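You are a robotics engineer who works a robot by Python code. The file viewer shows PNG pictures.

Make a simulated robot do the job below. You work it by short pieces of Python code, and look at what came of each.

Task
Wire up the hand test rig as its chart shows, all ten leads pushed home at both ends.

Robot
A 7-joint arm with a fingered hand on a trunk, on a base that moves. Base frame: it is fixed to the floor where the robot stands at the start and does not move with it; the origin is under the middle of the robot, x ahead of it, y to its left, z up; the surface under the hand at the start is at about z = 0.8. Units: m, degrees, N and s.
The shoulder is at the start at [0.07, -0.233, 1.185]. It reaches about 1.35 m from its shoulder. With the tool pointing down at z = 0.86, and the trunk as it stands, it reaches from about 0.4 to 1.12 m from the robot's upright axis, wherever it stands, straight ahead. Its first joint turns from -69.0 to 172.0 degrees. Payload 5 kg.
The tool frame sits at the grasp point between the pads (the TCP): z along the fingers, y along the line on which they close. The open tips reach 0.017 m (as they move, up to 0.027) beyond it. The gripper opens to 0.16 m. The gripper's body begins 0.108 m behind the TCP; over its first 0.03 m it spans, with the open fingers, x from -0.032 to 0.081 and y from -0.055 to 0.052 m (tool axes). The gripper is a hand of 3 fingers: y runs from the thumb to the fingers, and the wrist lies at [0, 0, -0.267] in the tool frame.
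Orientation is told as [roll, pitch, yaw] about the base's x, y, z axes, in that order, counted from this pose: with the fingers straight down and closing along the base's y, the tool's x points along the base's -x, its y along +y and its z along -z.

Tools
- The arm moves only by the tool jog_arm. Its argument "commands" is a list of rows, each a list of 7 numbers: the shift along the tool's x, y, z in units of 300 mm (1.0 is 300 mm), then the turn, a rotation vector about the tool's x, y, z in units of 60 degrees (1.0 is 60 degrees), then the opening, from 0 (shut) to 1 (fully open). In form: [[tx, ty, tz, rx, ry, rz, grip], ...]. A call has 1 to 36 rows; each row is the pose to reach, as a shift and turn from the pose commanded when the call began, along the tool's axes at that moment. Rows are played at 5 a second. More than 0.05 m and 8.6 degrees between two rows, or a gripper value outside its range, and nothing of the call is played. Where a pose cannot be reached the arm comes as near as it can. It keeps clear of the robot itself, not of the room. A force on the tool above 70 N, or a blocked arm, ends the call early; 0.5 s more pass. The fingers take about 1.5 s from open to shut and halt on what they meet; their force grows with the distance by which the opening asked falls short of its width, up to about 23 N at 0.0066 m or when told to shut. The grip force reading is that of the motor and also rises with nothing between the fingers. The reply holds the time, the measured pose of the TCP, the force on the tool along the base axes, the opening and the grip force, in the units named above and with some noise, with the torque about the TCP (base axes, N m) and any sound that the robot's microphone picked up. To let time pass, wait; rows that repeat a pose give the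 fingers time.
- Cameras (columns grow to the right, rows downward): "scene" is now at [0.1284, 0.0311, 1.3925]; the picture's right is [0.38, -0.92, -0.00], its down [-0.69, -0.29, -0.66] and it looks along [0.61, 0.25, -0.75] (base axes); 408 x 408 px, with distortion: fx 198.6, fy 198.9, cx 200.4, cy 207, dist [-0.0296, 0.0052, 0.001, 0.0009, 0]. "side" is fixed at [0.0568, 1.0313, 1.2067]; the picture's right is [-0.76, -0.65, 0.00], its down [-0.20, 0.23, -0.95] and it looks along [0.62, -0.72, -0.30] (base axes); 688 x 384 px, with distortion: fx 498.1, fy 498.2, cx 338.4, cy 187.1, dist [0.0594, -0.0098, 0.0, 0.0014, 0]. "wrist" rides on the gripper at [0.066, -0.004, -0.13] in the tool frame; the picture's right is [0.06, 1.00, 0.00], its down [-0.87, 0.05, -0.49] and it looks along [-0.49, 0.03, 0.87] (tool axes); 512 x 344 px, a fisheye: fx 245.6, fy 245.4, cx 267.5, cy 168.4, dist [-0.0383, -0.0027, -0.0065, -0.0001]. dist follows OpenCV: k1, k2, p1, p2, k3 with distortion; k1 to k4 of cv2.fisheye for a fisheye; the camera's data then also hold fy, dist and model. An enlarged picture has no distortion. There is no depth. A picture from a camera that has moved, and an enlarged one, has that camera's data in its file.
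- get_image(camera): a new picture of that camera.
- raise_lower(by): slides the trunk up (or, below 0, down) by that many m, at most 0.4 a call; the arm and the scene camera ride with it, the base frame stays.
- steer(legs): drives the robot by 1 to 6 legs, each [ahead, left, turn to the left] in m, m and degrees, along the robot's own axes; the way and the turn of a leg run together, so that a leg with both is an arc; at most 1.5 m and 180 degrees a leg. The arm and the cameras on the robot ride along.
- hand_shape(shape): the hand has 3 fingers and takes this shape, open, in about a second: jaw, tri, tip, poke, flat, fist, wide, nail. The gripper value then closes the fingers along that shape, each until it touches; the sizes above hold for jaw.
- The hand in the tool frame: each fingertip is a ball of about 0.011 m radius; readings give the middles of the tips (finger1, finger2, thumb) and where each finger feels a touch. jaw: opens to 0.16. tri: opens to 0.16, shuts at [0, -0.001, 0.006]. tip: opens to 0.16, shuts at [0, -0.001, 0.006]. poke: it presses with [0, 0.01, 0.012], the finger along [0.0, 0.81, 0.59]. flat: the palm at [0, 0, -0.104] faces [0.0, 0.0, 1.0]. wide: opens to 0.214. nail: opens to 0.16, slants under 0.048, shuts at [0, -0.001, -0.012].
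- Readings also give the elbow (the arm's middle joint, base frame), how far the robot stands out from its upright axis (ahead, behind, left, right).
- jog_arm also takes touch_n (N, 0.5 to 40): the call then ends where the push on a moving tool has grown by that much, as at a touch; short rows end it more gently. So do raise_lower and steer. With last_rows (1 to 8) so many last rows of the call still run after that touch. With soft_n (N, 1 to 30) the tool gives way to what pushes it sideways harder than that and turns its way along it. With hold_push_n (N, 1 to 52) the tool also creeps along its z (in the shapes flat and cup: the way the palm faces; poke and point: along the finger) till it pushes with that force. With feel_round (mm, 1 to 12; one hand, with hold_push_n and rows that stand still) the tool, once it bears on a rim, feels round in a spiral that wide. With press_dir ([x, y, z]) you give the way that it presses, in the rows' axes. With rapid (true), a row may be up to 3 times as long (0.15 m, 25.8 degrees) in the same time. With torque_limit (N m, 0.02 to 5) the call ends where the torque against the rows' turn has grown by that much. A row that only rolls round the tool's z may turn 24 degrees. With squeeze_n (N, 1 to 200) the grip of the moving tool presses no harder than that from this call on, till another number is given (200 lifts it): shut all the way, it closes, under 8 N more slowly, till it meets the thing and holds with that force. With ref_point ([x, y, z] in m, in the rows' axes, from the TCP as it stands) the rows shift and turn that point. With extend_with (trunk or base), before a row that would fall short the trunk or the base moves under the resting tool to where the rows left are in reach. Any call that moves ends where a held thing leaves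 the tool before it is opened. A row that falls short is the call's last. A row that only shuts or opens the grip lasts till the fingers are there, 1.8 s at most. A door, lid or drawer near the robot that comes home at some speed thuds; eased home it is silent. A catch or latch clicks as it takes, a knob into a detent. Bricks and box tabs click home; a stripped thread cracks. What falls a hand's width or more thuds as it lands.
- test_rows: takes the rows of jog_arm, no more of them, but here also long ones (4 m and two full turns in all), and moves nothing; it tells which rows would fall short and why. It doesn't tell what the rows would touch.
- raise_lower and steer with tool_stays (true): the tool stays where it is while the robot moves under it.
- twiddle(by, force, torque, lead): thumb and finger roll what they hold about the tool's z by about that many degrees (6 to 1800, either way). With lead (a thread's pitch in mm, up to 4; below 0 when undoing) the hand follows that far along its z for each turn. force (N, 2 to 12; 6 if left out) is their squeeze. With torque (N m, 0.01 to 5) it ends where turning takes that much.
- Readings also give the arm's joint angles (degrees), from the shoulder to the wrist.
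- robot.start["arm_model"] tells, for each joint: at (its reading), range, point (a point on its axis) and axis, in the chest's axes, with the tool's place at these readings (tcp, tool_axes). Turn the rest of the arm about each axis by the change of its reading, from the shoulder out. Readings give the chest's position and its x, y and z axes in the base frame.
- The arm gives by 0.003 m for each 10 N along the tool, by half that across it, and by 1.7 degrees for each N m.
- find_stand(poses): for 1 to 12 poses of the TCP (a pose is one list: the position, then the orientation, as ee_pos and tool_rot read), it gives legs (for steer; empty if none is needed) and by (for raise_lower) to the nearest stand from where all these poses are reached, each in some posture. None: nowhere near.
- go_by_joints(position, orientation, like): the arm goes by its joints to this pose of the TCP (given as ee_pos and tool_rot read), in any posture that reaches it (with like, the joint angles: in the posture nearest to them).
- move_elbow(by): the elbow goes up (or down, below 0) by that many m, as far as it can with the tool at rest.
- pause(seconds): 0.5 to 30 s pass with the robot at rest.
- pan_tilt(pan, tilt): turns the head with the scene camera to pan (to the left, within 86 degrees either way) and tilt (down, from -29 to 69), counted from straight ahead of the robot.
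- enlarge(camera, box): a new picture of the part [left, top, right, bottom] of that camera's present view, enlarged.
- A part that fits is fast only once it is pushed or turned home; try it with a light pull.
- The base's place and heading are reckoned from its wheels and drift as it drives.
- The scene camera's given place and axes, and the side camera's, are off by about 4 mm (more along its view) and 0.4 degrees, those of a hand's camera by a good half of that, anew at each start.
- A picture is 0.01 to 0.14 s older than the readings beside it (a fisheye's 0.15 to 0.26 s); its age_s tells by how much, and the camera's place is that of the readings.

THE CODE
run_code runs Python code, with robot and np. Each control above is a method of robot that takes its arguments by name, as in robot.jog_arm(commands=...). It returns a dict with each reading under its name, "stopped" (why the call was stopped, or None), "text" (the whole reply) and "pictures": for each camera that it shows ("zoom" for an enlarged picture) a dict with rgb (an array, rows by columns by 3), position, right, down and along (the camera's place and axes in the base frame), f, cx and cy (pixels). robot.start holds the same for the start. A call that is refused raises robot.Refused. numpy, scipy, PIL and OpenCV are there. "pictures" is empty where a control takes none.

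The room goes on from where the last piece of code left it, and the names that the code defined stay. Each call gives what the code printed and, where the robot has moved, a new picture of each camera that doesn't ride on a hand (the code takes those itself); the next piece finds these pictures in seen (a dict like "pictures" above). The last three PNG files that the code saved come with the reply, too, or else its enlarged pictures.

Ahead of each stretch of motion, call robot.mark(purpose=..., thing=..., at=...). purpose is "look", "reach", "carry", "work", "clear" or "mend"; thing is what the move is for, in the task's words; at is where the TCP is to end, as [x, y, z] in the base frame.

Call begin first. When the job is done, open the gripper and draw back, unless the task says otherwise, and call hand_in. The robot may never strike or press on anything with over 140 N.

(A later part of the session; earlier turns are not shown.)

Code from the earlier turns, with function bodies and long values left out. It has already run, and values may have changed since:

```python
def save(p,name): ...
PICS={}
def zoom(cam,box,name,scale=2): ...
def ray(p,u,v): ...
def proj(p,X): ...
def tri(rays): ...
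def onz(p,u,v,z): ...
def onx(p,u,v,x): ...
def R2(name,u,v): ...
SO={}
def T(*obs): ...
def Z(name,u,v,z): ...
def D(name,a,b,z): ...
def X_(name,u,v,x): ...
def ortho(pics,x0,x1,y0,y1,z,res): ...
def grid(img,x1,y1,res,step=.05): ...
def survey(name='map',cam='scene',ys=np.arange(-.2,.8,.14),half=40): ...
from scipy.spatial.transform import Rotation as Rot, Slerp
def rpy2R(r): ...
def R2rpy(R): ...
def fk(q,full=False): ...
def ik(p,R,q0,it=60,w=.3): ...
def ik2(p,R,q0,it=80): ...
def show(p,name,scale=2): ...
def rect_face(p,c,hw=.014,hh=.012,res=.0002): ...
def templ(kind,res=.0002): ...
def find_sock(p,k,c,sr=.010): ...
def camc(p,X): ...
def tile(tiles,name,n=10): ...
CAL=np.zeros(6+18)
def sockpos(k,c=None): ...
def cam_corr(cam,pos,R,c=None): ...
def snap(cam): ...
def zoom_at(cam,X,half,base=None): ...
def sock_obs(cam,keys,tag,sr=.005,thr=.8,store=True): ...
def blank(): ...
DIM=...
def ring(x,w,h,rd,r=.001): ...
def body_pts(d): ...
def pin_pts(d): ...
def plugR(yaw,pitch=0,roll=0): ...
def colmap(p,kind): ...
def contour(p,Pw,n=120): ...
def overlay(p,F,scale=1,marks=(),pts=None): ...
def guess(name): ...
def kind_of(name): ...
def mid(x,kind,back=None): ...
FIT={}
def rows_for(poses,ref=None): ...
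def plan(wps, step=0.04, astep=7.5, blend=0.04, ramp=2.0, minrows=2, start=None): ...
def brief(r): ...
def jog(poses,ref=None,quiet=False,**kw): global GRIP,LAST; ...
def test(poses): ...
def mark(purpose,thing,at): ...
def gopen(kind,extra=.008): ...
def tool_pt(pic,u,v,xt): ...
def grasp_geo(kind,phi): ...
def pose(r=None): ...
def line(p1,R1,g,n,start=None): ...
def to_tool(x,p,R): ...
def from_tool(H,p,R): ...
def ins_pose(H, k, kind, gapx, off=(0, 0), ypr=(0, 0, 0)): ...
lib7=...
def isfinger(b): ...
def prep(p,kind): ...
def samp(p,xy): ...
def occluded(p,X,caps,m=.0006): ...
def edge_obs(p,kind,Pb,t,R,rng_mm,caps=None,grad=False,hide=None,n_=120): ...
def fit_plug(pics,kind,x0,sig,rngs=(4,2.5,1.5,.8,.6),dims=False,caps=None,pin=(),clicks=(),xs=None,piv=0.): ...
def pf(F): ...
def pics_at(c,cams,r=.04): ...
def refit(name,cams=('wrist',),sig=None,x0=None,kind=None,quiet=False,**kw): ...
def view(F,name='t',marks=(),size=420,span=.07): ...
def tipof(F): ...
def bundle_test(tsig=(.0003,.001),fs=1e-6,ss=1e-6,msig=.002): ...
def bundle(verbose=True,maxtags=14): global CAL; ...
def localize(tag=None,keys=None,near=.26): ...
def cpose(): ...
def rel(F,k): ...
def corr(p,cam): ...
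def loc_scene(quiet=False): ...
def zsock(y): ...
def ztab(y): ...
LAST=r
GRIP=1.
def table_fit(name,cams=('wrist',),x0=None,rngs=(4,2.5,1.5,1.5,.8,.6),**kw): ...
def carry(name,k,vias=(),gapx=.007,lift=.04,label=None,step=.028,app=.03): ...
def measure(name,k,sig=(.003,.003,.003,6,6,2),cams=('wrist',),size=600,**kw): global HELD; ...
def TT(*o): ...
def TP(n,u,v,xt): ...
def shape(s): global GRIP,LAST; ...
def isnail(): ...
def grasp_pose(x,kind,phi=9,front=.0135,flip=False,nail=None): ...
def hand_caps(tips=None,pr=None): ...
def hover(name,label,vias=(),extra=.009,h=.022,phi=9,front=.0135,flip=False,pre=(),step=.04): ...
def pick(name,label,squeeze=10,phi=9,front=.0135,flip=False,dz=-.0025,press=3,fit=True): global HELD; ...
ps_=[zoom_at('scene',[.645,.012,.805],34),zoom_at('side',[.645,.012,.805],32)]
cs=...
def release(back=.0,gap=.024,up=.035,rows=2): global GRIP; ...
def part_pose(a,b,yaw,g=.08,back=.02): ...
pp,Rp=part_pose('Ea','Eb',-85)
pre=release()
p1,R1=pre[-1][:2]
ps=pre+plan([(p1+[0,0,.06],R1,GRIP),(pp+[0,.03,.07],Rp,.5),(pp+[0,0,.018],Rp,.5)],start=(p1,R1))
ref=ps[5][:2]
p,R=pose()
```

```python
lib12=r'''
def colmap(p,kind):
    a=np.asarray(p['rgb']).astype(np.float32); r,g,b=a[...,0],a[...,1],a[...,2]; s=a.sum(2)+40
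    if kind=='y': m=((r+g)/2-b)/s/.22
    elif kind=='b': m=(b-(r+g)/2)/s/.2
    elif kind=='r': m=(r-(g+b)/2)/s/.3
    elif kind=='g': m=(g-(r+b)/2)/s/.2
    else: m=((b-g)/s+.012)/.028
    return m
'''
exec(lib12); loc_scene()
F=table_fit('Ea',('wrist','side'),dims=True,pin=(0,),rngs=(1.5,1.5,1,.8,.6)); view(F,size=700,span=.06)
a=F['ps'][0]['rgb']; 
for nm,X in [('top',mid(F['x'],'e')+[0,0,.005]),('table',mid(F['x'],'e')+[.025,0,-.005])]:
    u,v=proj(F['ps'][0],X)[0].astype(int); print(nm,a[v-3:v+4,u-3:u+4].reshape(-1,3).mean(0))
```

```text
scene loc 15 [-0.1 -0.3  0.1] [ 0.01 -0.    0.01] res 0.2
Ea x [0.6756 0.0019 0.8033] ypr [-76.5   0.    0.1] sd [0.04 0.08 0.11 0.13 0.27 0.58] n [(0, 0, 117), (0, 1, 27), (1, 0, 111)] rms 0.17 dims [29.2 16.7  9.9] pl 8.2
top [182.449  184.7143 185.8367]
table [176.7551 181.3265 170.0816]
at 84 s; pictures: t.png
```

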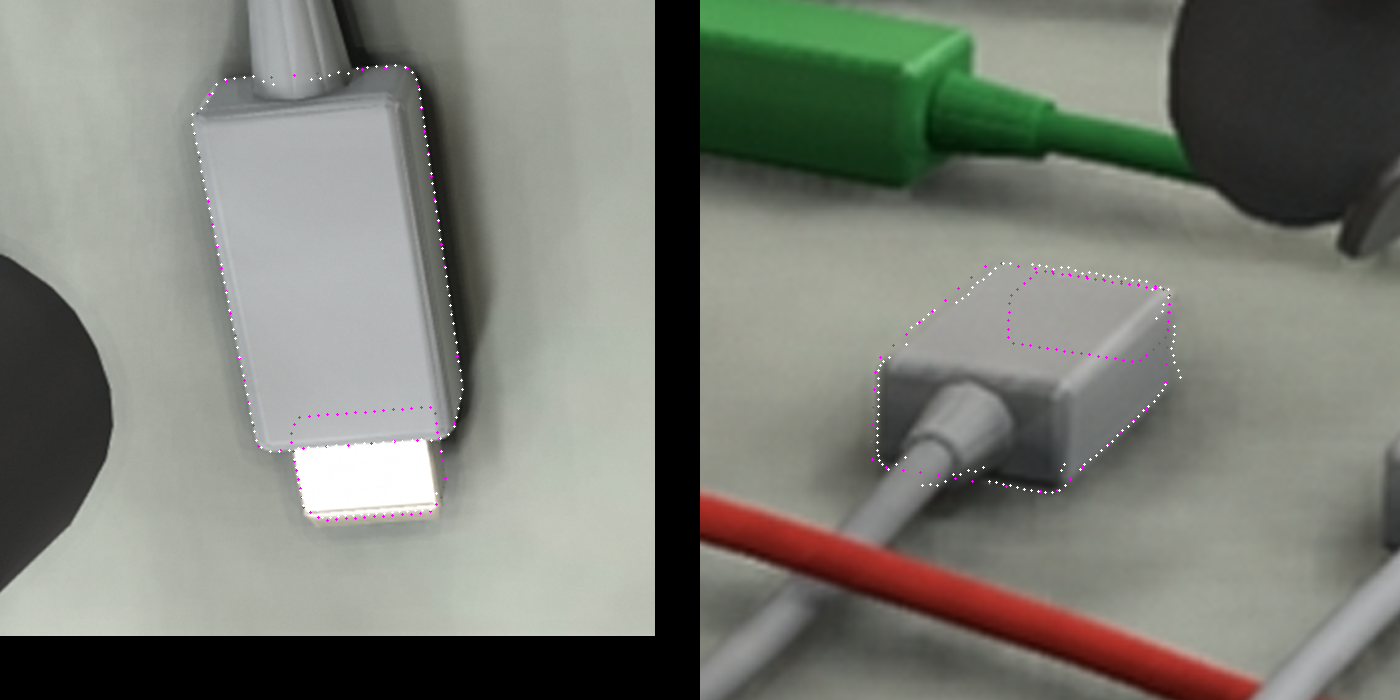

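```python
DIM['e'].update(L=.0295,w=.0165,h=.010,pl=.009)
FIT['Ea']['x']=F['x'].copy(); F=table_fit('Eb',('side','scene'),x0=FIT['Eb']['x']+[0,.001,0,0,0,0],rngs=(1.5,1.5,1,.8,.6))
pp,Rp=part_pose('Ea','Eb',-85,back=.018); pp=pp+Rp[:,1]*.0008; ey=-Rp[:,1]; print(pp,pose()[0])
mark('work','grey lead, first plug: part it from the second',pp+ey*.034)
x=FIT['Eb']['x'].copy(); x[:3]+=ey*.031; x[3]-=8; FIT['Eb']['x']=x
pg,Rg,gap=grasp_pose(x,'e')
ps=plan([(pp+[0,0,.008],Rp,.5),(pp,Rp,.5),(pp+ey*.034,Rp,.5)],step=.011,blend=.004,ramp=1.5)
r=jog(ps,quiet=True); print(r['ft_force'],r['stopped']); p1=pp+ey*.034
mark('reach','grey lead, first plug',pg); g=(gap+.010)/.16
ps=plan([(p1+ey*-.002+[0,0,.025],Rp,.5),(pg+[0,0,.036],Rg,g),(pg+[0,0,.022],Rg,g)],start=(p1,Rp),step=.025); ps+=[ps[-1]]
r=jog(ps,ref=(p1,Rp)); localize(near=.35); loc_scene()
show(snap('wrist'),'a',2); show(zoom_at('side',[.62,.015,.81],(57,32)),'b',1.5);
```

```text
Eb x [ 0.6315 -0.0069  0.8031] ypr [-76.8   0.   -1.2] sd [0.19 0.29 0.14 0.3  0.21 0.68] n [(0, 0, 118), (1, 0, 115)] rms 0.62 dims [29.5 16.5 10. ] pl 9.0
[0.702  0.0196 0.8194] [0.7021 0.017  0.8395]
[0.0, -0.6, 0.2] None
  ee_pos: [0.5952, 0.0204, 0.8218] | tool_rot: [0.0, -0.3, -76.2] | ft_force: [0.3, -0.8, 0.0] | torque: [-0.01, -0.03, 0.01] | finger_gap: 0.0243 | grasp_force: 0.0 | fingertips: [[0.0153, 0.0212, -0.0118], [-0.0153, 0.02, -0.0117], [0.0, -0.0236, -0.0135]] | joint angles: [116.4, 69.1, -126.8, 120.8, -75.4, 1.2, 125.4] | joints allow a turn about the tool's z of: [50.0, -290.0]
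loc ['S2O'] [-0.3 -1.1 -0.5] [-0.03  0.06 -0.09] res 0.03
scene loc 17 [-0.1  0.   0.1] [ 0.   -0.01 -0.01] res 0.21
at 88 s; pictures: scene, side, a.png, b.png
```

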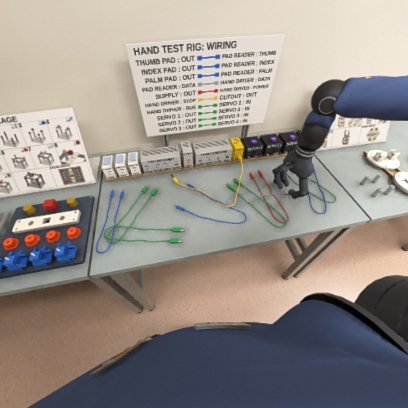

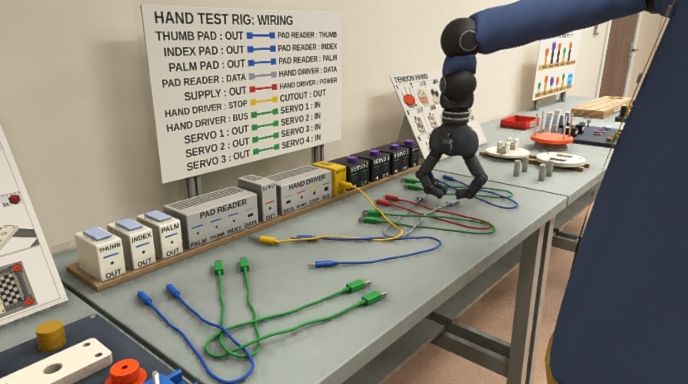

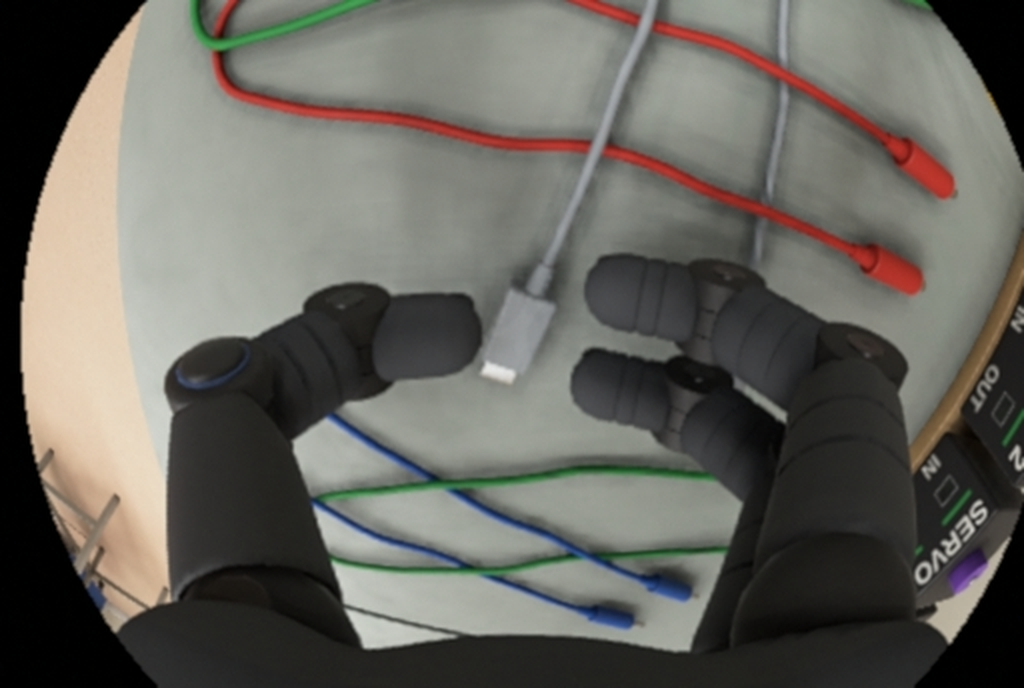

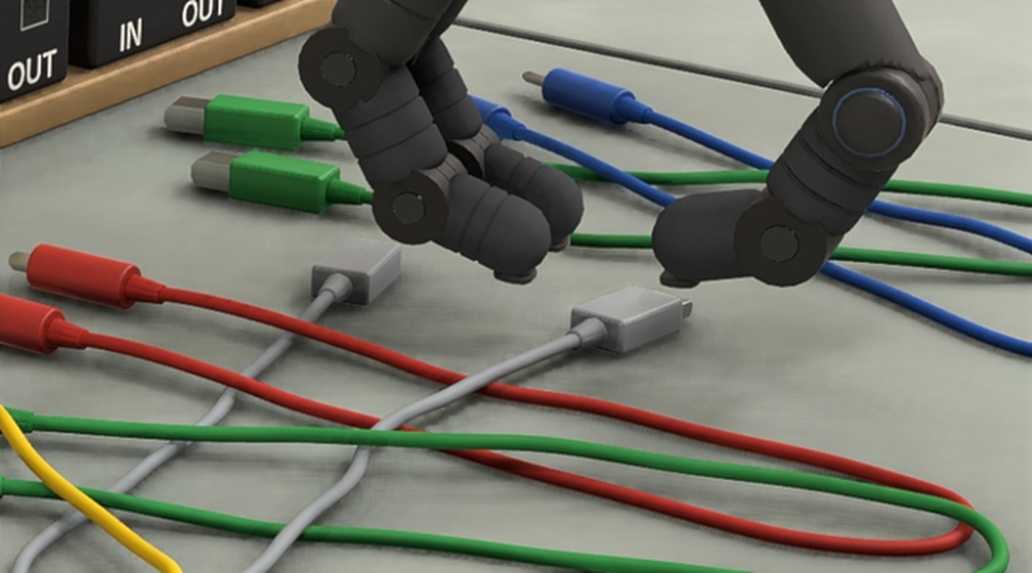

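```python
def click_init(name,pic,fr,re):
    k=kind_of(name); P=PICS[pic]; s=P['scale']; h=DIM[k]['h']; zz=ztab(.2)+(h if not DIM[k]['rd'] else h*.75)
    a,b=[onz(P,(u+.5)/s-.5,(v+.5)/s-.5,zz) for u,v in (fr,re)]; d=(a-b)/np.linalg.norm(a-b); f=(a+b)/2+d*DIM[k]['L']/2
    FIT[name]={'x':np.r_[f[:2],ztab(f[1])+h/2,np.degrees(np.arctan2(d[1],d[0])),0,0]}; return FIT[name]['x']
print(click_init('Eb','a',(502,362),(532,294)))
F=table_fit('Eb',('wrist',),pin=(0,),rngs=(2,1.5,1.5,1,.8,.6)); view(F,'u',size=500,span=.06)
print(test(plan([(*grasp_pose(F['x'],'e')[:2],GRIP)])))
```

```text
[  0.59    -0.0082   0.8034 -94.949    0.       0.    ]
Eb x [ 0.5912 -0.0086  0.8051] ypr [-94.7  -4.8   0.3] sd [0.06 0.2  0.3  0.18 0.44 0.52] n [(0, 0, 92), (0, 1, 26)] rms 0.15 dims [29.5 16.5 10. ] pl 9.0
every row is in reach
fingertips at the last pose, as now bent (base frame): [[0.613, 0.035, 0.811], [0.615, 0.005, 0.811], [0.57, 0.017, 0.813]]
at 88 s; pictures: scene, side, u.png
```

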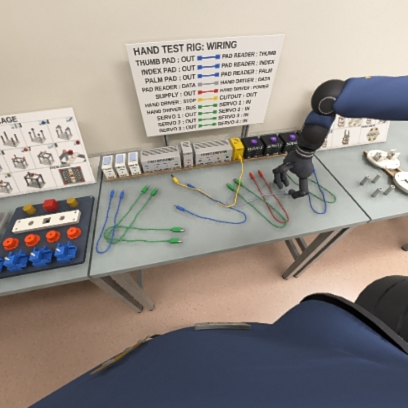

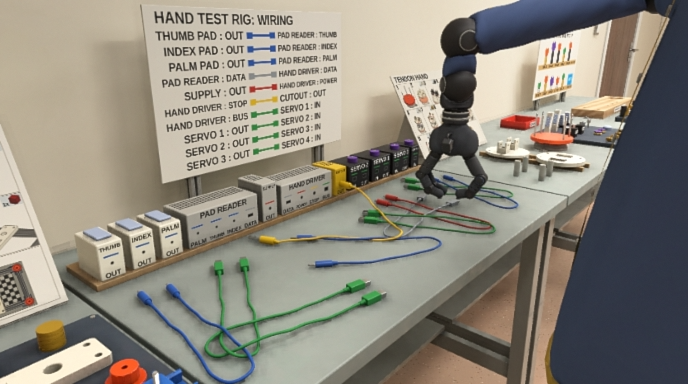

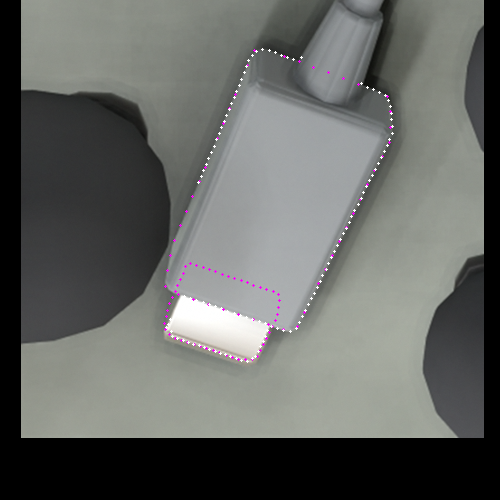

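```python
src=lib7[lib7.index('def fit_plug'):lib7.index('def pf(')]
src=src.replace("return np.r_[np.concatenate(o) if o else [],dx/sig,(z[6:]-1)/(.1 if dims else 1e-4)]",
"o=np.concatenate(o) if o else np.zeros(0); u=(o/1.5)**2; o=np.sign(o)*1.5*np.sqrt(np.log1p(u) if rg<2 else 2*(np.sqrt(1+u)-1))\n            return np.r_[o,dx/sig,(z[6:]-1)/(np.array([.1,.1,.1,.1] if dims is True else dims if dims else [1e-4]*4))]")
src=src.replace("loss='cauchy' if rg<2 else 'soft_l1',f_scale=1.5,","")
exec(src); lib13=src
lib14=r'''
def table_fit(name,cams=('wrist',),x0=None,rngs=(4,2.5,1.5,1.5,.8,.6),**kw):
    k=kind_of(name); x0=np.array(FIT[name]['x'] if x0 is None else x0,float); x0[2]=ztab(x0[1])+DIM[k]['h']/2; x0[4:]=0
    if k=='e': rngs=(2,1.5,1.5,1,.8,.6)
    return refit(name,cams,x0=x0,sig=[.006,.006,.0002,8,.1,.2],rngs=rngs,**kw)
def descend(name,label,phi=9,front=.0135,flip=False):
    k=kind_of(name); pg,Rg,gap=grasp_pose(FIT[name]['x'],k,phi,front,flip); g=GRIP; mark('reach',label,pg)
    ps=line(pg+[0,0,.013],Rg,g,2)+[(pg+[0,0,z],Rg,g) for z in (.008,.004,.001,-.0015,-.0035,-.0055)]
    r=jog(ps,quiet=True,touch_n=3); p,R=pose(); print('down',np.round((p-pg)*1e3,1),r['ft_force'],r.get('touch'),r['stopped'] is not None)
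    # the bench itself gives the height: the nails stand on it
    x0=FIT[name]['x'].copy(); x0[2]=p[2]-(0.0002 if isnail() else .019)+DIM[k]['h']/2; x0[4:]=0
    return x0
def shut(name,squeeze=10,press=3):
    global HELD
    p,R=pose(); r=jog([(p,R,0.0)]*2,squeeze_n=squeeze,**({'hold_push_n':press} if press else {})); p,R=pose()
    F=refit(name,('wrist',),x0=FIT[name]['x'],sig=[.003,.003,.003,8,1.5,2],pin=(0,),rngs=(3,2.5,1.5,1.5,.8,.6)); HELD=to_tool(F['x'],p,R); print('in tool',HELD[0]*1e3,'yaw',round((F['x'][3]-R2rpy(R)[2]+180)%360-180,1))
    return F
'''
exec(lib14)
F=table_fit('Eb',('wrist','side'),pin=(0,),dims=[.1,.1,1e-4,.1])
x0=descend('Eb','grey lead, first plug'); localize(near=.4)
F=refit('Eb',('wrist',),x0=x0,sig=[.004,.004,.0001,5,.05,.1],pin=(0,),dims=[.1,.1,1e-4,.1],rngs=(2,1.5,1.5,1,.8,.6)); print(ztab(0)+.005,pose()[0]); view(F,size=700,span=.055);
```

```text
Eb x [ 0.5914 -0.0103  0.8033] ypr [-95.5   0.    0.1] sd [0.05 0.08 0.1  0.14 0.1  0.19] n [(0, 0, 91), (0, 1, 26), (1, 0, 111)] rms 0.44 dims [29.6 17.  10. ] pl 8.2
down [ 1.9  2.2 -0.8] [0.1, -0.5, -0.9] None True
loc ['S1O'] [-0.4 -0.9  0.1] [-0.03 -0.   -0.09] res 0.03
Eb x [ 0.5916 -0.0105  0.8024] ypr [-94.9   0.    0. ] sd [0.03 0.09 0.1  0.12 0.05 0.1 ] n [(0, 0, 110), (0, 1, 28)] rms 0.18 dims [29.8 16.9 10. ] pl 8.4
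0.8033886538377543 [0.5946 0.0165 0.7978]
at 90 s; pictures: scene, side, t.png
```

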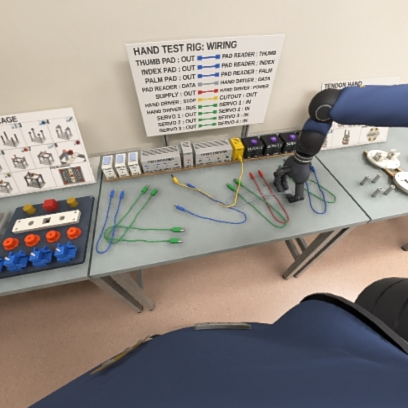

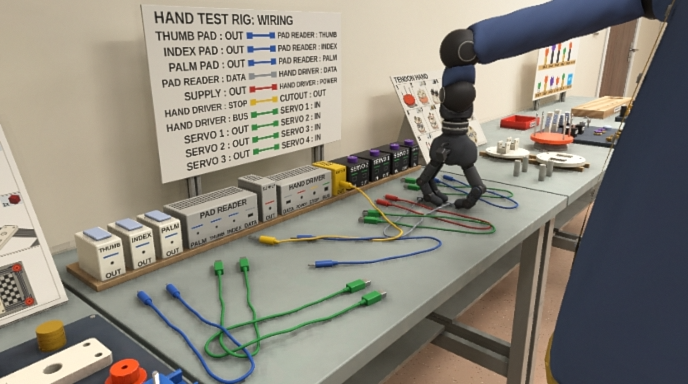

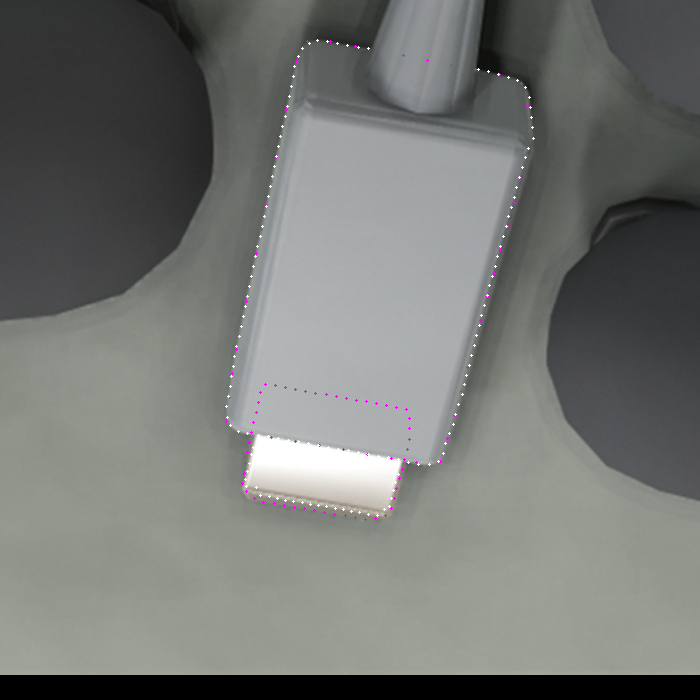

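```python
DIM['e'].update(L=.0297,w=.01685,h=.010,pl=.0084)
lib15=r'''
def ins_pose(H,k,kind,gapx,off=(0,0),ypr=(0,0,0)):
    Rp=plugR(np.degrees(CAL[3])+ypr[0],ypr[1],ypr[2]); R=Rp@H[1].T
    tip=SO[k]+plugR(np.degrees(CAL[3]))@[-gapx,off[0],off[1]]; return tip-Rp[:,0]*DIM[kind]['pl']-R@H[0],R
ROLL=0
def carry(name,k,label,vias=(),gapx=.007,lift=.05,step=.028,app=.035,roll=0,squeeze=16,over=.012):
    global ROLL
    ROLL=roll; kind=kind_of(name); p,R=pose(); pi,Ri=ins_pose(HELD,k,kind,gapx,off=(0,.001),ypr=(0,0,roll))
    ex=plugR(np.degrees(CAL[3]))[:,0]; W=[(p+[0,0,lift],R,0)]; sl=Slerp([0,1],Rot.from_matrix([R,Ri]))
    pts=[W[0][0]]+[np.array(v,float) for v in vias]+[pi-ex*app+[0,0,over]]; cs=np.r_[0,np.cumsum([np.linalg.norm(b-a) for a,b in zip(pts,pts[1:])])]
    for q,c in zip(pts[1:],cs[1:]): W.append((q,sl(c/cs[-1]).as_matrix(),0))
    W+=[(pi-ex*app*.5,Ri,0),(pi,Ri,0)]; ps=plan(W,step=step,blend=.025,ramp=3); ps.append(ps[-1]); assert len(ps)<=36,len(ps)
    t=test(ps)
    if not t.startswith('every row'): print(t); raise Exception('reach')
    mark('carry',label,pi); r=jog(ps,squeeze_n=squeeze); return r
def measure(name,k,sig=(.002,.002,.002,5,3,2),cams=('wrist',),size=600,out='t',**kw):
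    global HELD
    localize(near=.3); p,R=pose()
    if kind_of(name)=='e': kw.setdefault('rngs',(2,1.5,1.5,1,.8,.6))
    F=refit(name,cams,x0=from_tool(HELD,p,R),sig=list(sig),pin=(0,),piv=.017,**kw); HELD=to_tool(F['x'],p,R)
    print(rel(F,k),'in tool',HELD[0]*1e3); view(F,out,size=size,marks=[SO[k]]); return F
'''
exec(lib15)
F=shut('Eb'); view(F,'u',size=500,span=.055)
if LAST['grasp_force']>8 and LAST['finger_gap']>.004:
    r=carry('Eb','D_DATA','grey lead, first plug, to HAND DRIVER DATA',vias=[(.64,.16,.88)],lift=.06,over=.03); F=measure('Eb','D_DATA',size=700)
```

```text
ee_pos: [0.595, 0.0183, 0.7986] | tool_rot: [-0.2, 0.0, -86.3] | ft_force: [1.0, 0.9, 3.2] | mean force: [0.39, -0.37, 3.29] | torque: [0.03, -0.03, -0.01] | finger_gap: 0.0097 | grasp_force: 4.8 | fingertips: [[0.0146, 0.0078, -0.0122], [-0.0152, 0.0174, -0.0121], [-0.0002, -0.0209, -0.0125]] | touch: [[0.0147, 0.0056, -0.0033], [-0.0144, 0.0089, -0.0086], [0.0, -0.0128, -0.0104]] | joint angles: [113.3, 69.3, -126.1, 120.0, -74.0, -0.4, 134.7] | joints allow a turn about the tool's z of: [30.0, -300.0]
Eb x [ 0.5922 -0.0101  0.8036] ypr [-88.2   1.3  -3.5] sd [0.04 0.24 0.3  0.18 0.49 0.47] n [(0, 0, 77), (0, 1, 29)] rms 0.45 dims [29.7 16.9 10. ] pl 8.4
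in tool [-26.5249  -4.1837  -5.769 ] yaw -1.8
at 91 s; pictures: scene, side, u.png
```

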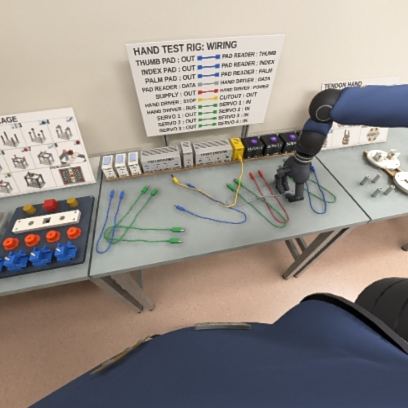

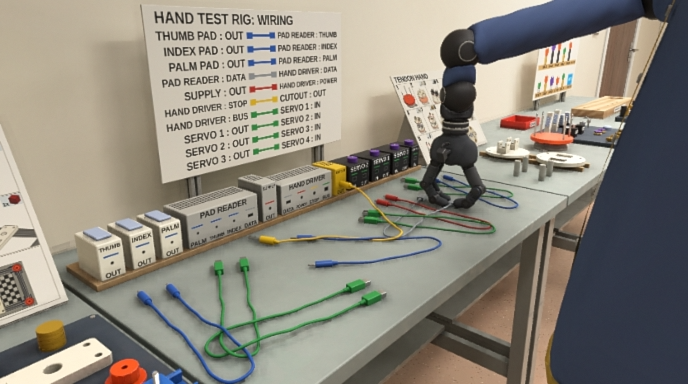

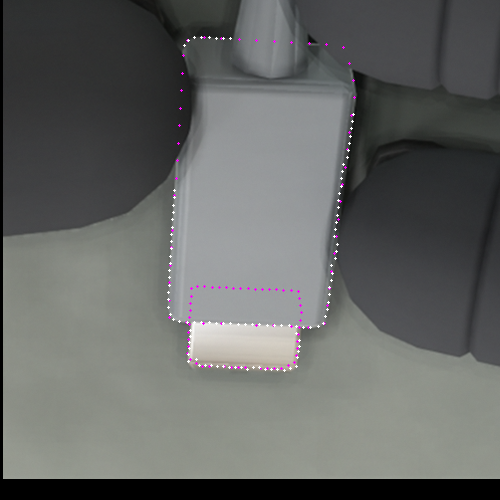

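```python
F=shut('Eb',squeeze=13,press=0); view(F,'u',size=500,span=.055);
```

```text
ee_pos: [0.595, 0.0186, 0.7983] | tool_rot: [-0.2, -0.1, -86.3] | ft_force: [0.3, 0.2, 1.7] | mean force: [0.34, -0.06, 1.96] | torque: [0.02, -0.04, 0.01] | finger_gap: 0.0083 | grasp_force: 12.9 | fingertips: [[0.0149, 0.0095, -0.0112], [-0.015, 0.0164, -0.0115], [-0.0001, -0.0183, -0.0137]] | touch: [[0.0131, 0.0005, -0.0086], [-0.0147, 0.0078, -0.0126], [0.0, -0.0083, -0.0132]] | joint angles: [113.3, 69.2, -126.1, 120.0, -74.0, -0.4, 134.7] | joints allow a turn about the tool's z of: [30.0, -300.0]
Eb x [ 0.5933 -0.0103  0.8043] ypr [-86.8   3.   -8. ] sd [0.04 0.28 0.34 0.19 0.52 0.56] n [(0, 0, 63), (0, 1, 28)] rms 0.42 dims [29.7 16.9 10. ] pl 8.4
in tool [-26.7651  -3.0431  -6.3903] yaw -0.4
at 92 s; pictures: scene, side, u.png
```

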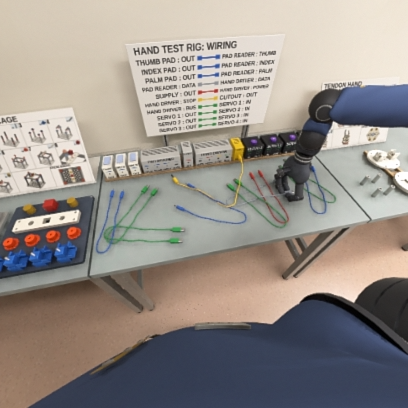

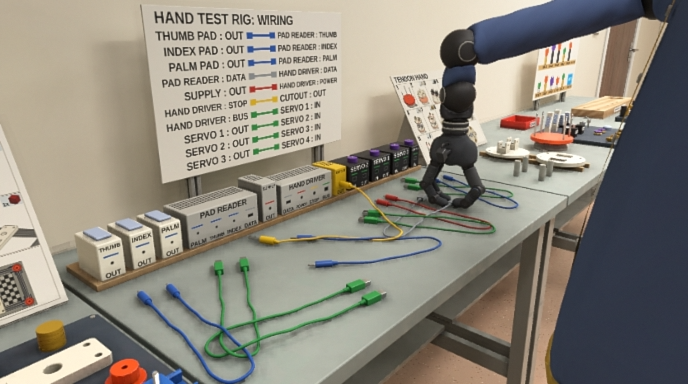

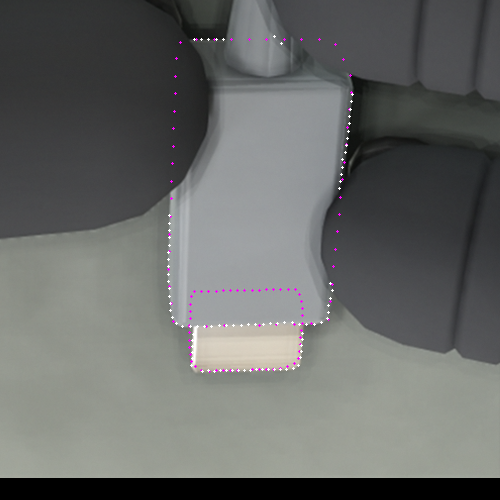

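```python
r=carry('Eb','D_DATA','grey lead, first plug, to HAND DRIVER DATA',vias=[(.64,.16,.88)],lift=.06,over=.03,squeeze=14,gapx=.009); F=measure('Eb','D_DATA',size=700,sig=(.002,.002,.002,5,4,6)); show(snap('wrist'),'a',1.5); show(zoom_at('scene',SO['D_DATA']-[.03,0,0],34),'b',1.5);
```

```text
ee_pos: [0.7809, 0.3327, 0.8345] | tool_rot: [8.2, 2.8, 1.1] | ft_force: [0.3, 0.2, 0.6] | torque: [0.0, 0.04, 0.0] | finger_gap: 0.0043 | grasp_force: 14.0 | fingertips: [[0.0147, 0.0076, -0.0111], [-0.0146, 0.0148, -0.0117], [0.0002, -0.0163, -0.013]] | touch: [[0.0107, 0.0007, -0.0035], [-0.0125, 0.0079, -0.0033], [0.0003, -0.0081, -0.006]] | joint angles: [107.8, 34.5, -119.7, 100.5, -62.1, 16.7, 65.0] | joints allow a turn about the tool's z of: [110.0, -240.0]
loc ['R_PA', 'R_TH', 'D_DATA', 'D_POW'] [-2.1 -0.6 -0.3] [ 0.05  0.07 -0.03] res 0.06
Eb x [0.8071 0.3301 0.8357] ypr [  1.8   0.6 -24.6] sd [0.29 0.07 0.39 0.28 0.5  0.76] n [(0, 0, 48), (0, 1, 28)] rms 0.28 dims [29.7 16.8 10. ] pl 8.4
tip-D_DATA [-9.58  3.15 -3.11] mm, ypr [  1.6   0.6 -24.6] in tool [-27.3167  -2.4205  -3.4645]
at 96 s; pictures: scene, side, t.png, a.png, b.png
```

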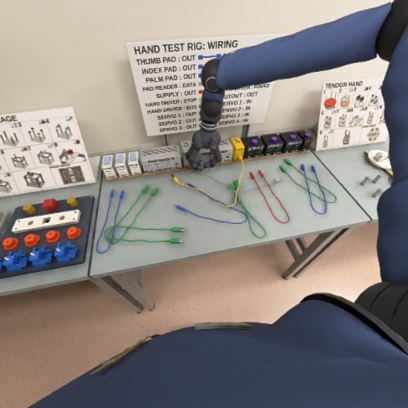

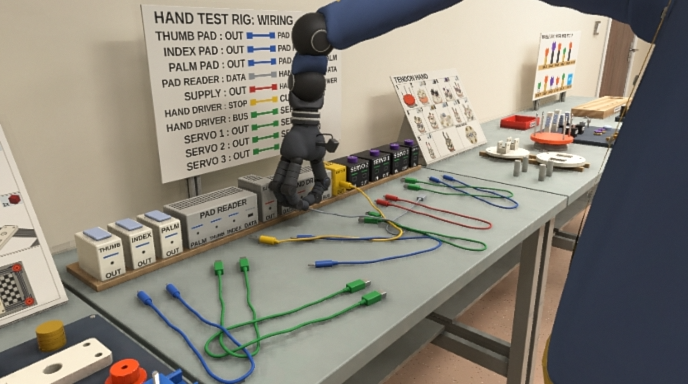

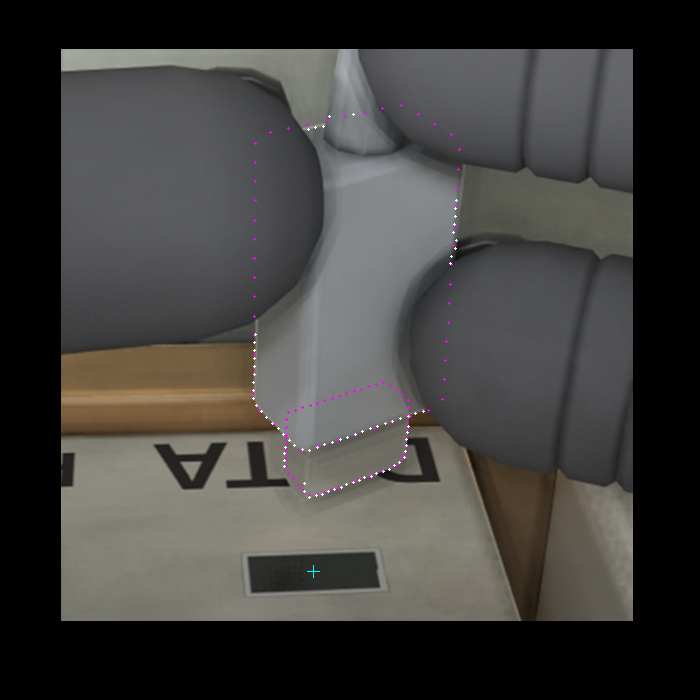

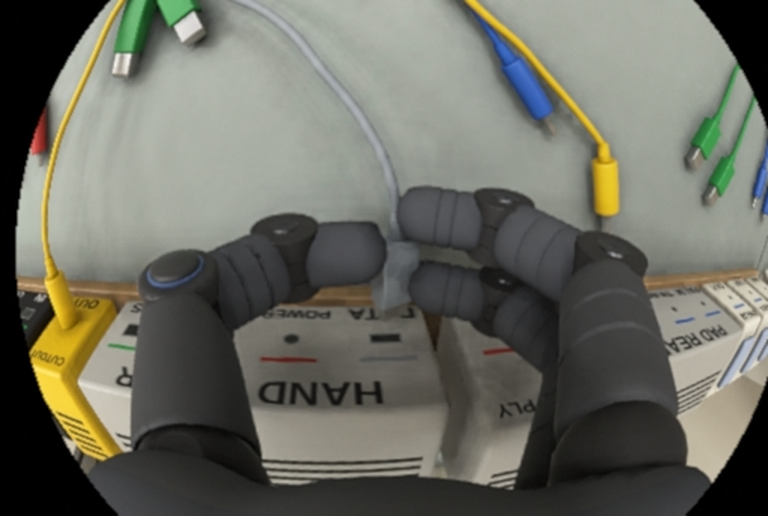

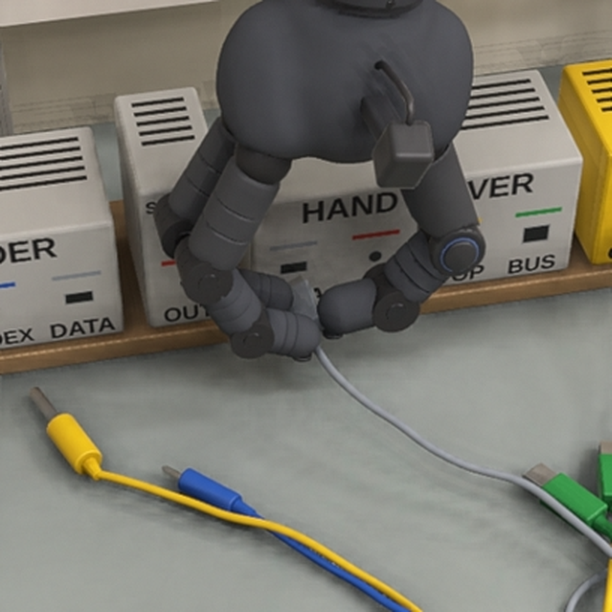

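```python
ex=plugR(np.degrees(CAL[3]))[:,0]
pi,Ri=ins_pose(HELD,'D_DATA','e',.004,off=(0,.0005)); print(pi,R2rpy(Ri))
p,R=pose(); pm,Rm=ins_pose(HELD,'D_DATA','e',.010,off=(0,.0005))
ps=plan([(pm,Rm,0),(pi,Ri,0)],step=.006,astep=6,blend=.003); ps.append(ps[-1]); print(len(ps),test(ps))
mark('carry','grey lead, first plug, to HAND DRIVER DATA',pi)
r=jog(ps); F=measure('Eb','D_DATA',size=700,sig=(.001,.001,.001,3,3,5)); show(zoom_at('scene',SO['D_DATA']-[.03,0,0],34),'b',1.5); show(zoom_at('side',SO['D_DATA']-[.02,0,0],(57,32)),'c',1.5);
```

```text
[0.7852 0.3305 0.8395] [32.9192  3.4919  1.1953]
9 every row is in reach
fingertips at the last pose, as now bent (base frame): [[0.772, 0.331, 0.856], [0.802, 0.337, 0.859], [0.786, 0.309, 0.845]]
  ee_pos: [0.7856, 0.3316, 0.8427] | tool_rot: [32.7, 3.2, 1.2] | ft_force: [-0.5, -0.8, -0.1] | torque: [-0.02, 0.01, 0.02] | finger_gap: 0.0043 | grasp_force: 14.5 | fingertips: [[0.0147, 0.0076, -0.0111], [-0.0146, 0.0148, -0.0117], [0.0002, -0.0163, -0.013]] | touch: [[0.011, 0.0014, -0.0047], [-0.0121, 0.0086, -0.0022], [-0.0009, -0.0082, -0.0063]] | joint angles: [100.8, 47.1, -113.9, 99.8, -47.4, 25.9, 58.7] | joints allow a turn about the tool's z of: [120.0, -240.0]
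loc ['D_POW', 'D_BUS'] [ 0.7 -0.1  0.7] [-0.09 -0.05  0.09] res 0.08
Eb x [0.813  0.3274 0.8421] ypr [-0.3  0.2 -1.5] sd [0.25 0.18 0.3  0.44 0.39 0.8 ] n [(0, 0, 47), (0, 1, 28)] rms 0.47 dims [29.7 16.8 10. ] pl 8.4
tip-D_DATA [-3.68  0.14  3.24] mm, ypr [-0.5  0.2 -1.5] in tool [-27.3772  -2.4243  -3.3671]
at 98 s; pictures: scene, side, t.png, b.png, c.png
```

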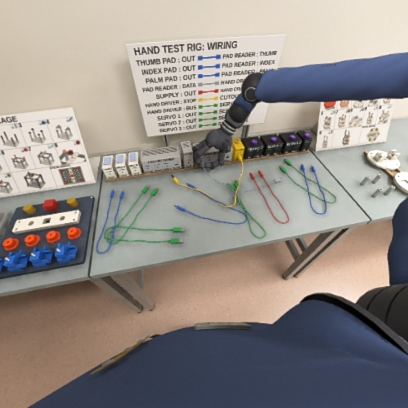

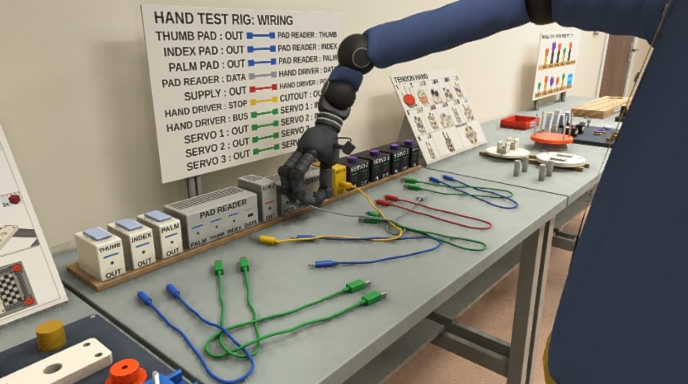

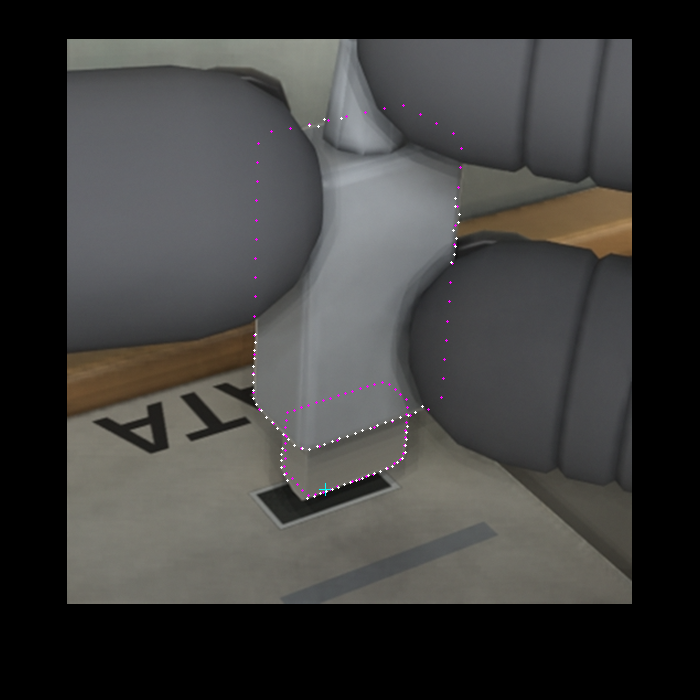

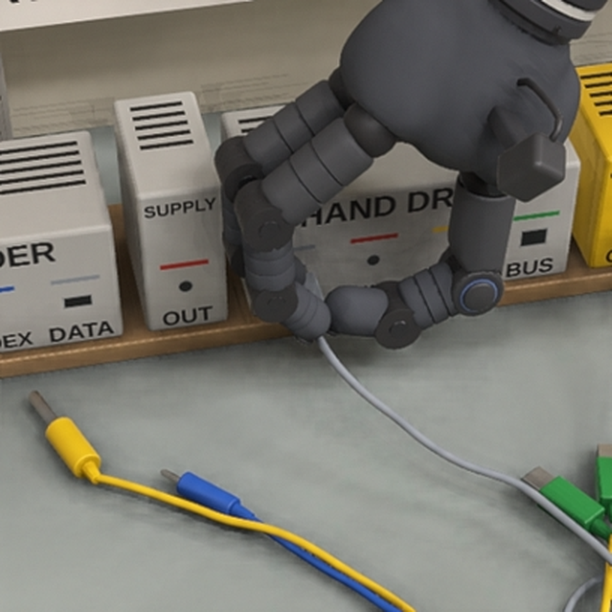

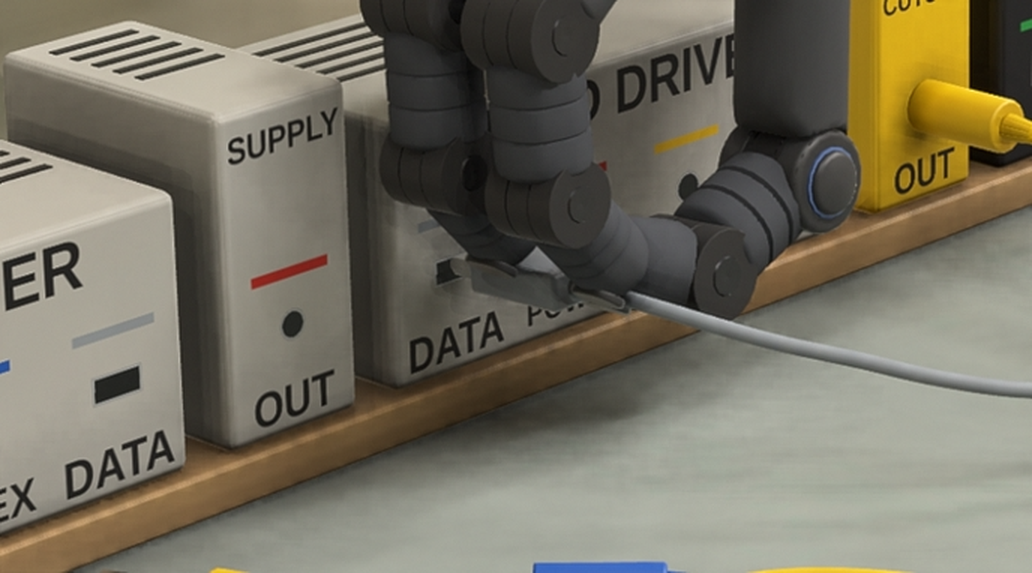

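```python
F=measure('Eb','D_DATA',size=500,sig=(.001,.001,.001,3,3,5),cams=('wrist','side'),out='u')
pi,Ri=ins_pose(HELD,'D_DATA','e',.002); ps=line(pi,Ri,0,2); ps.append(ps[-1])
mark('work','grey lead, first plug, into HAND DRIVER DATA',ins_pose(HELD,'D_DATA','e',-.0084)[0])
r=jog(ps); F=measure('Eb','D_DATA',size=600,sig=(.001,.001,.001,2,2,3),cams=('wrist','side'))
```

```text
loc ['D_POW', 'D_BUS'] [ 0.7 -0.1  0.7] [-0.09 -0.05  0.09] res 0.08
Eb x [0.812  0.3268 0.8432] ypr [ 0.2  0.2 -1.3] sd [0.1  0.09 0.12 0.34 0.29 0.72] n [(0, 0, 46), (0, 1, 27), (1, 0, 53)] rms 0.41 dims [29.7 16.8 10. ] pl 8.4
tip-D_DATA [-4.63 -0.45  4.33] mm, ypr [-0.1  0.2 -1.3] in tool [-26.3569  -2.3874  -4.5903]
  ee_pos: [0.7896, 0.3314, 0.8371] | tool_rot: [33.6, 3.3, 1.3] | ft_force: [-0.4, -0.2, 0.7] | torque: [0.03, -0.03, 0.01] | finger_gap: 0.0043 | grasp_force: 13.4 | fingertips: [[0.0147, 0.0076, -0.0111], [-0.0154, 0.015, -0.0116], [0.0002, -0.0163, -0.013]] | touch: [[0.01, 0.0011, -0.0027], [-0.0133, 0.0072, -0.0034], [0.0008, -0.0078, -0.0065]] | joint angles: [100.1, 47.1, -113.7, 98.9, -46.8, 26.7, 58.1] | joints allow a turn about the tool's z of: [120.0, -240.0]
loc ['D_POW', 'D_BUS'] [-0.2  1.4 -0.1] [0.   0.01 0.09] res 0.04
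Eb x [0.8157 0.3262 0.8386] ypr [-0.1 -0.2 -0. ] sd [0.1  0.09 0.12 0.31 0.26 0.72] n [(0, 0, 48), (0, 1, 30), (1, 0, 51)] rms 0.69 dims [29.7 16.8 10. ] pl 8.4
tip-D_DATA [-0.97 -1.04 -0.28] mm, ypr [-0.3 -0.2 -0. ] in tool [-26.4316  -2.4065  -4.5402]
at 99 s; pictures: scene, side, u.png, t.png
```

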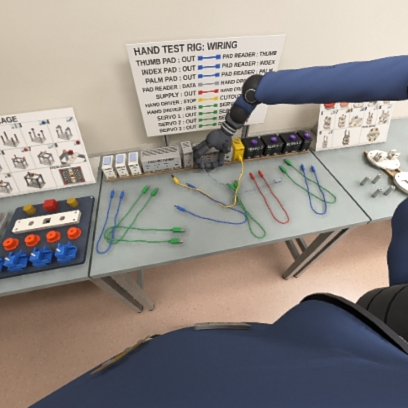

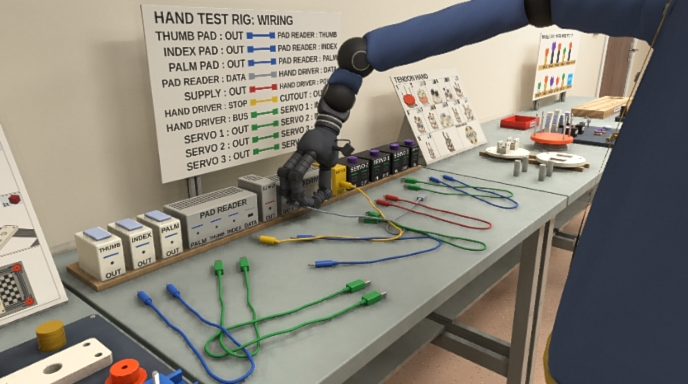

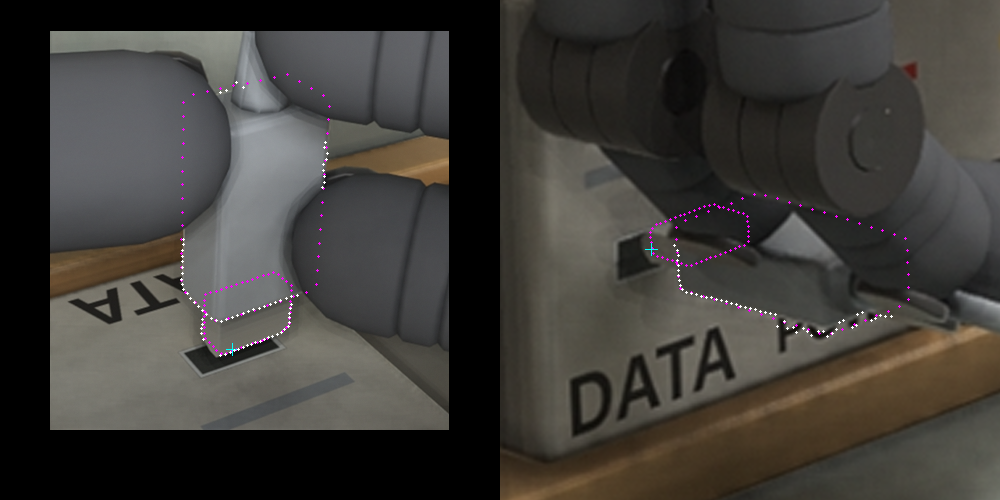

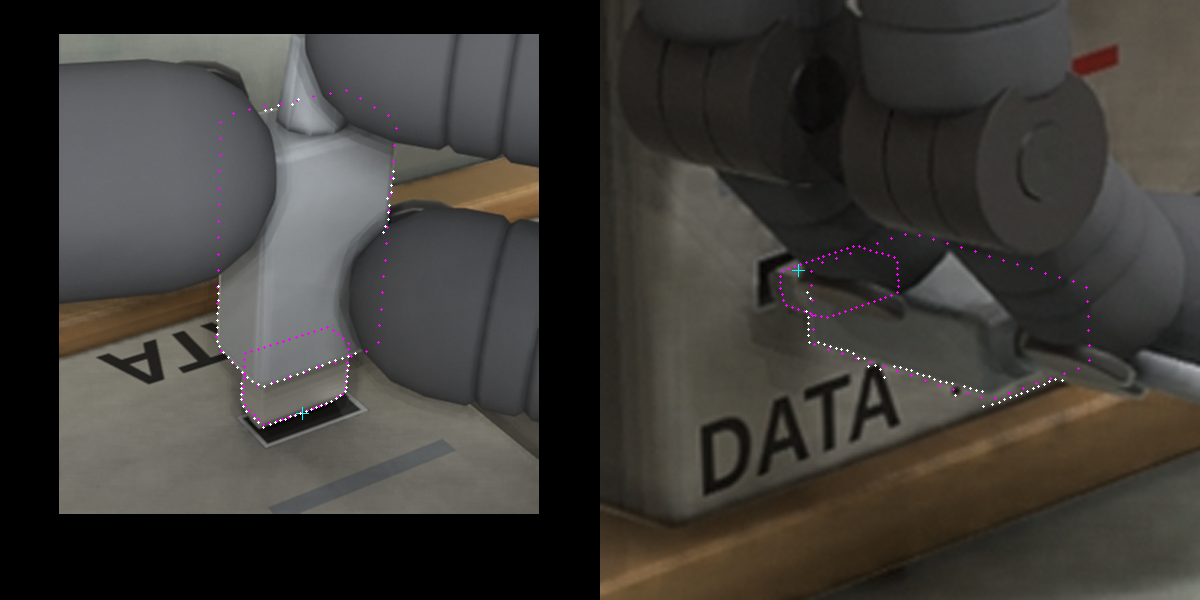

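```python
ps=[(*ins_pose(HELD,'D_DATA','e',-g,off=(.0002,0)),0) for g in [-.0008,0,.001,.002,.003,.004,.005,.006]]
r=jog(ps,touch_n=6); F=measure('Eb','D_DATA',size=600,sig=(.001,.001,.001,2,2,3),cams=('wrist','side'))
```

```text
ee_pos: [0.7924, 0.3311, 0.8378] | tool_rot: [33.8, 3.3, 1.7] | ft_force: [-3.1, -0.9, 0.6] | torque: [0.03, -0.08, -0.07] | finger_gap: 0.0042 | grasp_force: 13.7 | fingertips: [[0.0139, 0.0092, -0.0109], [-0.0154, 0.015, -0.0116], [0.0002, -0.0163, -0.013]] | touch: [[0.0104, 0.0011, -0.0034], [-0.012, 0.0085, -0.0021], [-0.0005, -0.008, -0.006]] | joint angles: [99.9, 46.8, -113.6, 98.4, -46.9, 27.0, 57.6] | joints allow a turn about the tool's z of: [120.0, -240.0] | stopped in row 8: the force on the tool changed by as much as was asked; the commanded pose now lies on the row's line, as far along as the tool got
loc ['D_POW', 'D_BUS'] [-0.  -0.3  0.1] [-0.02 -0.   -0.01] res 0.01
Eb x [0.8184 0.3277 0.8387] ypr [ 1.8 -0.4 -4.7] sd [0.08 0.08 0.1  0.29 0.25 0.68] n [(0, 0, 50), (0, 1, 31), (1, 0, 47)] rms 0.32 dims [29.7 16.8 10. ] pl 8.4
tip-D_DATA [ 1.78  0.68 -0.24] mm, ypr [ 1.5 -0.4 -4.7] in tool [-26.4491  -1.769   -5.1225]
at 101 s; pictures: scene, side, t.png
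```

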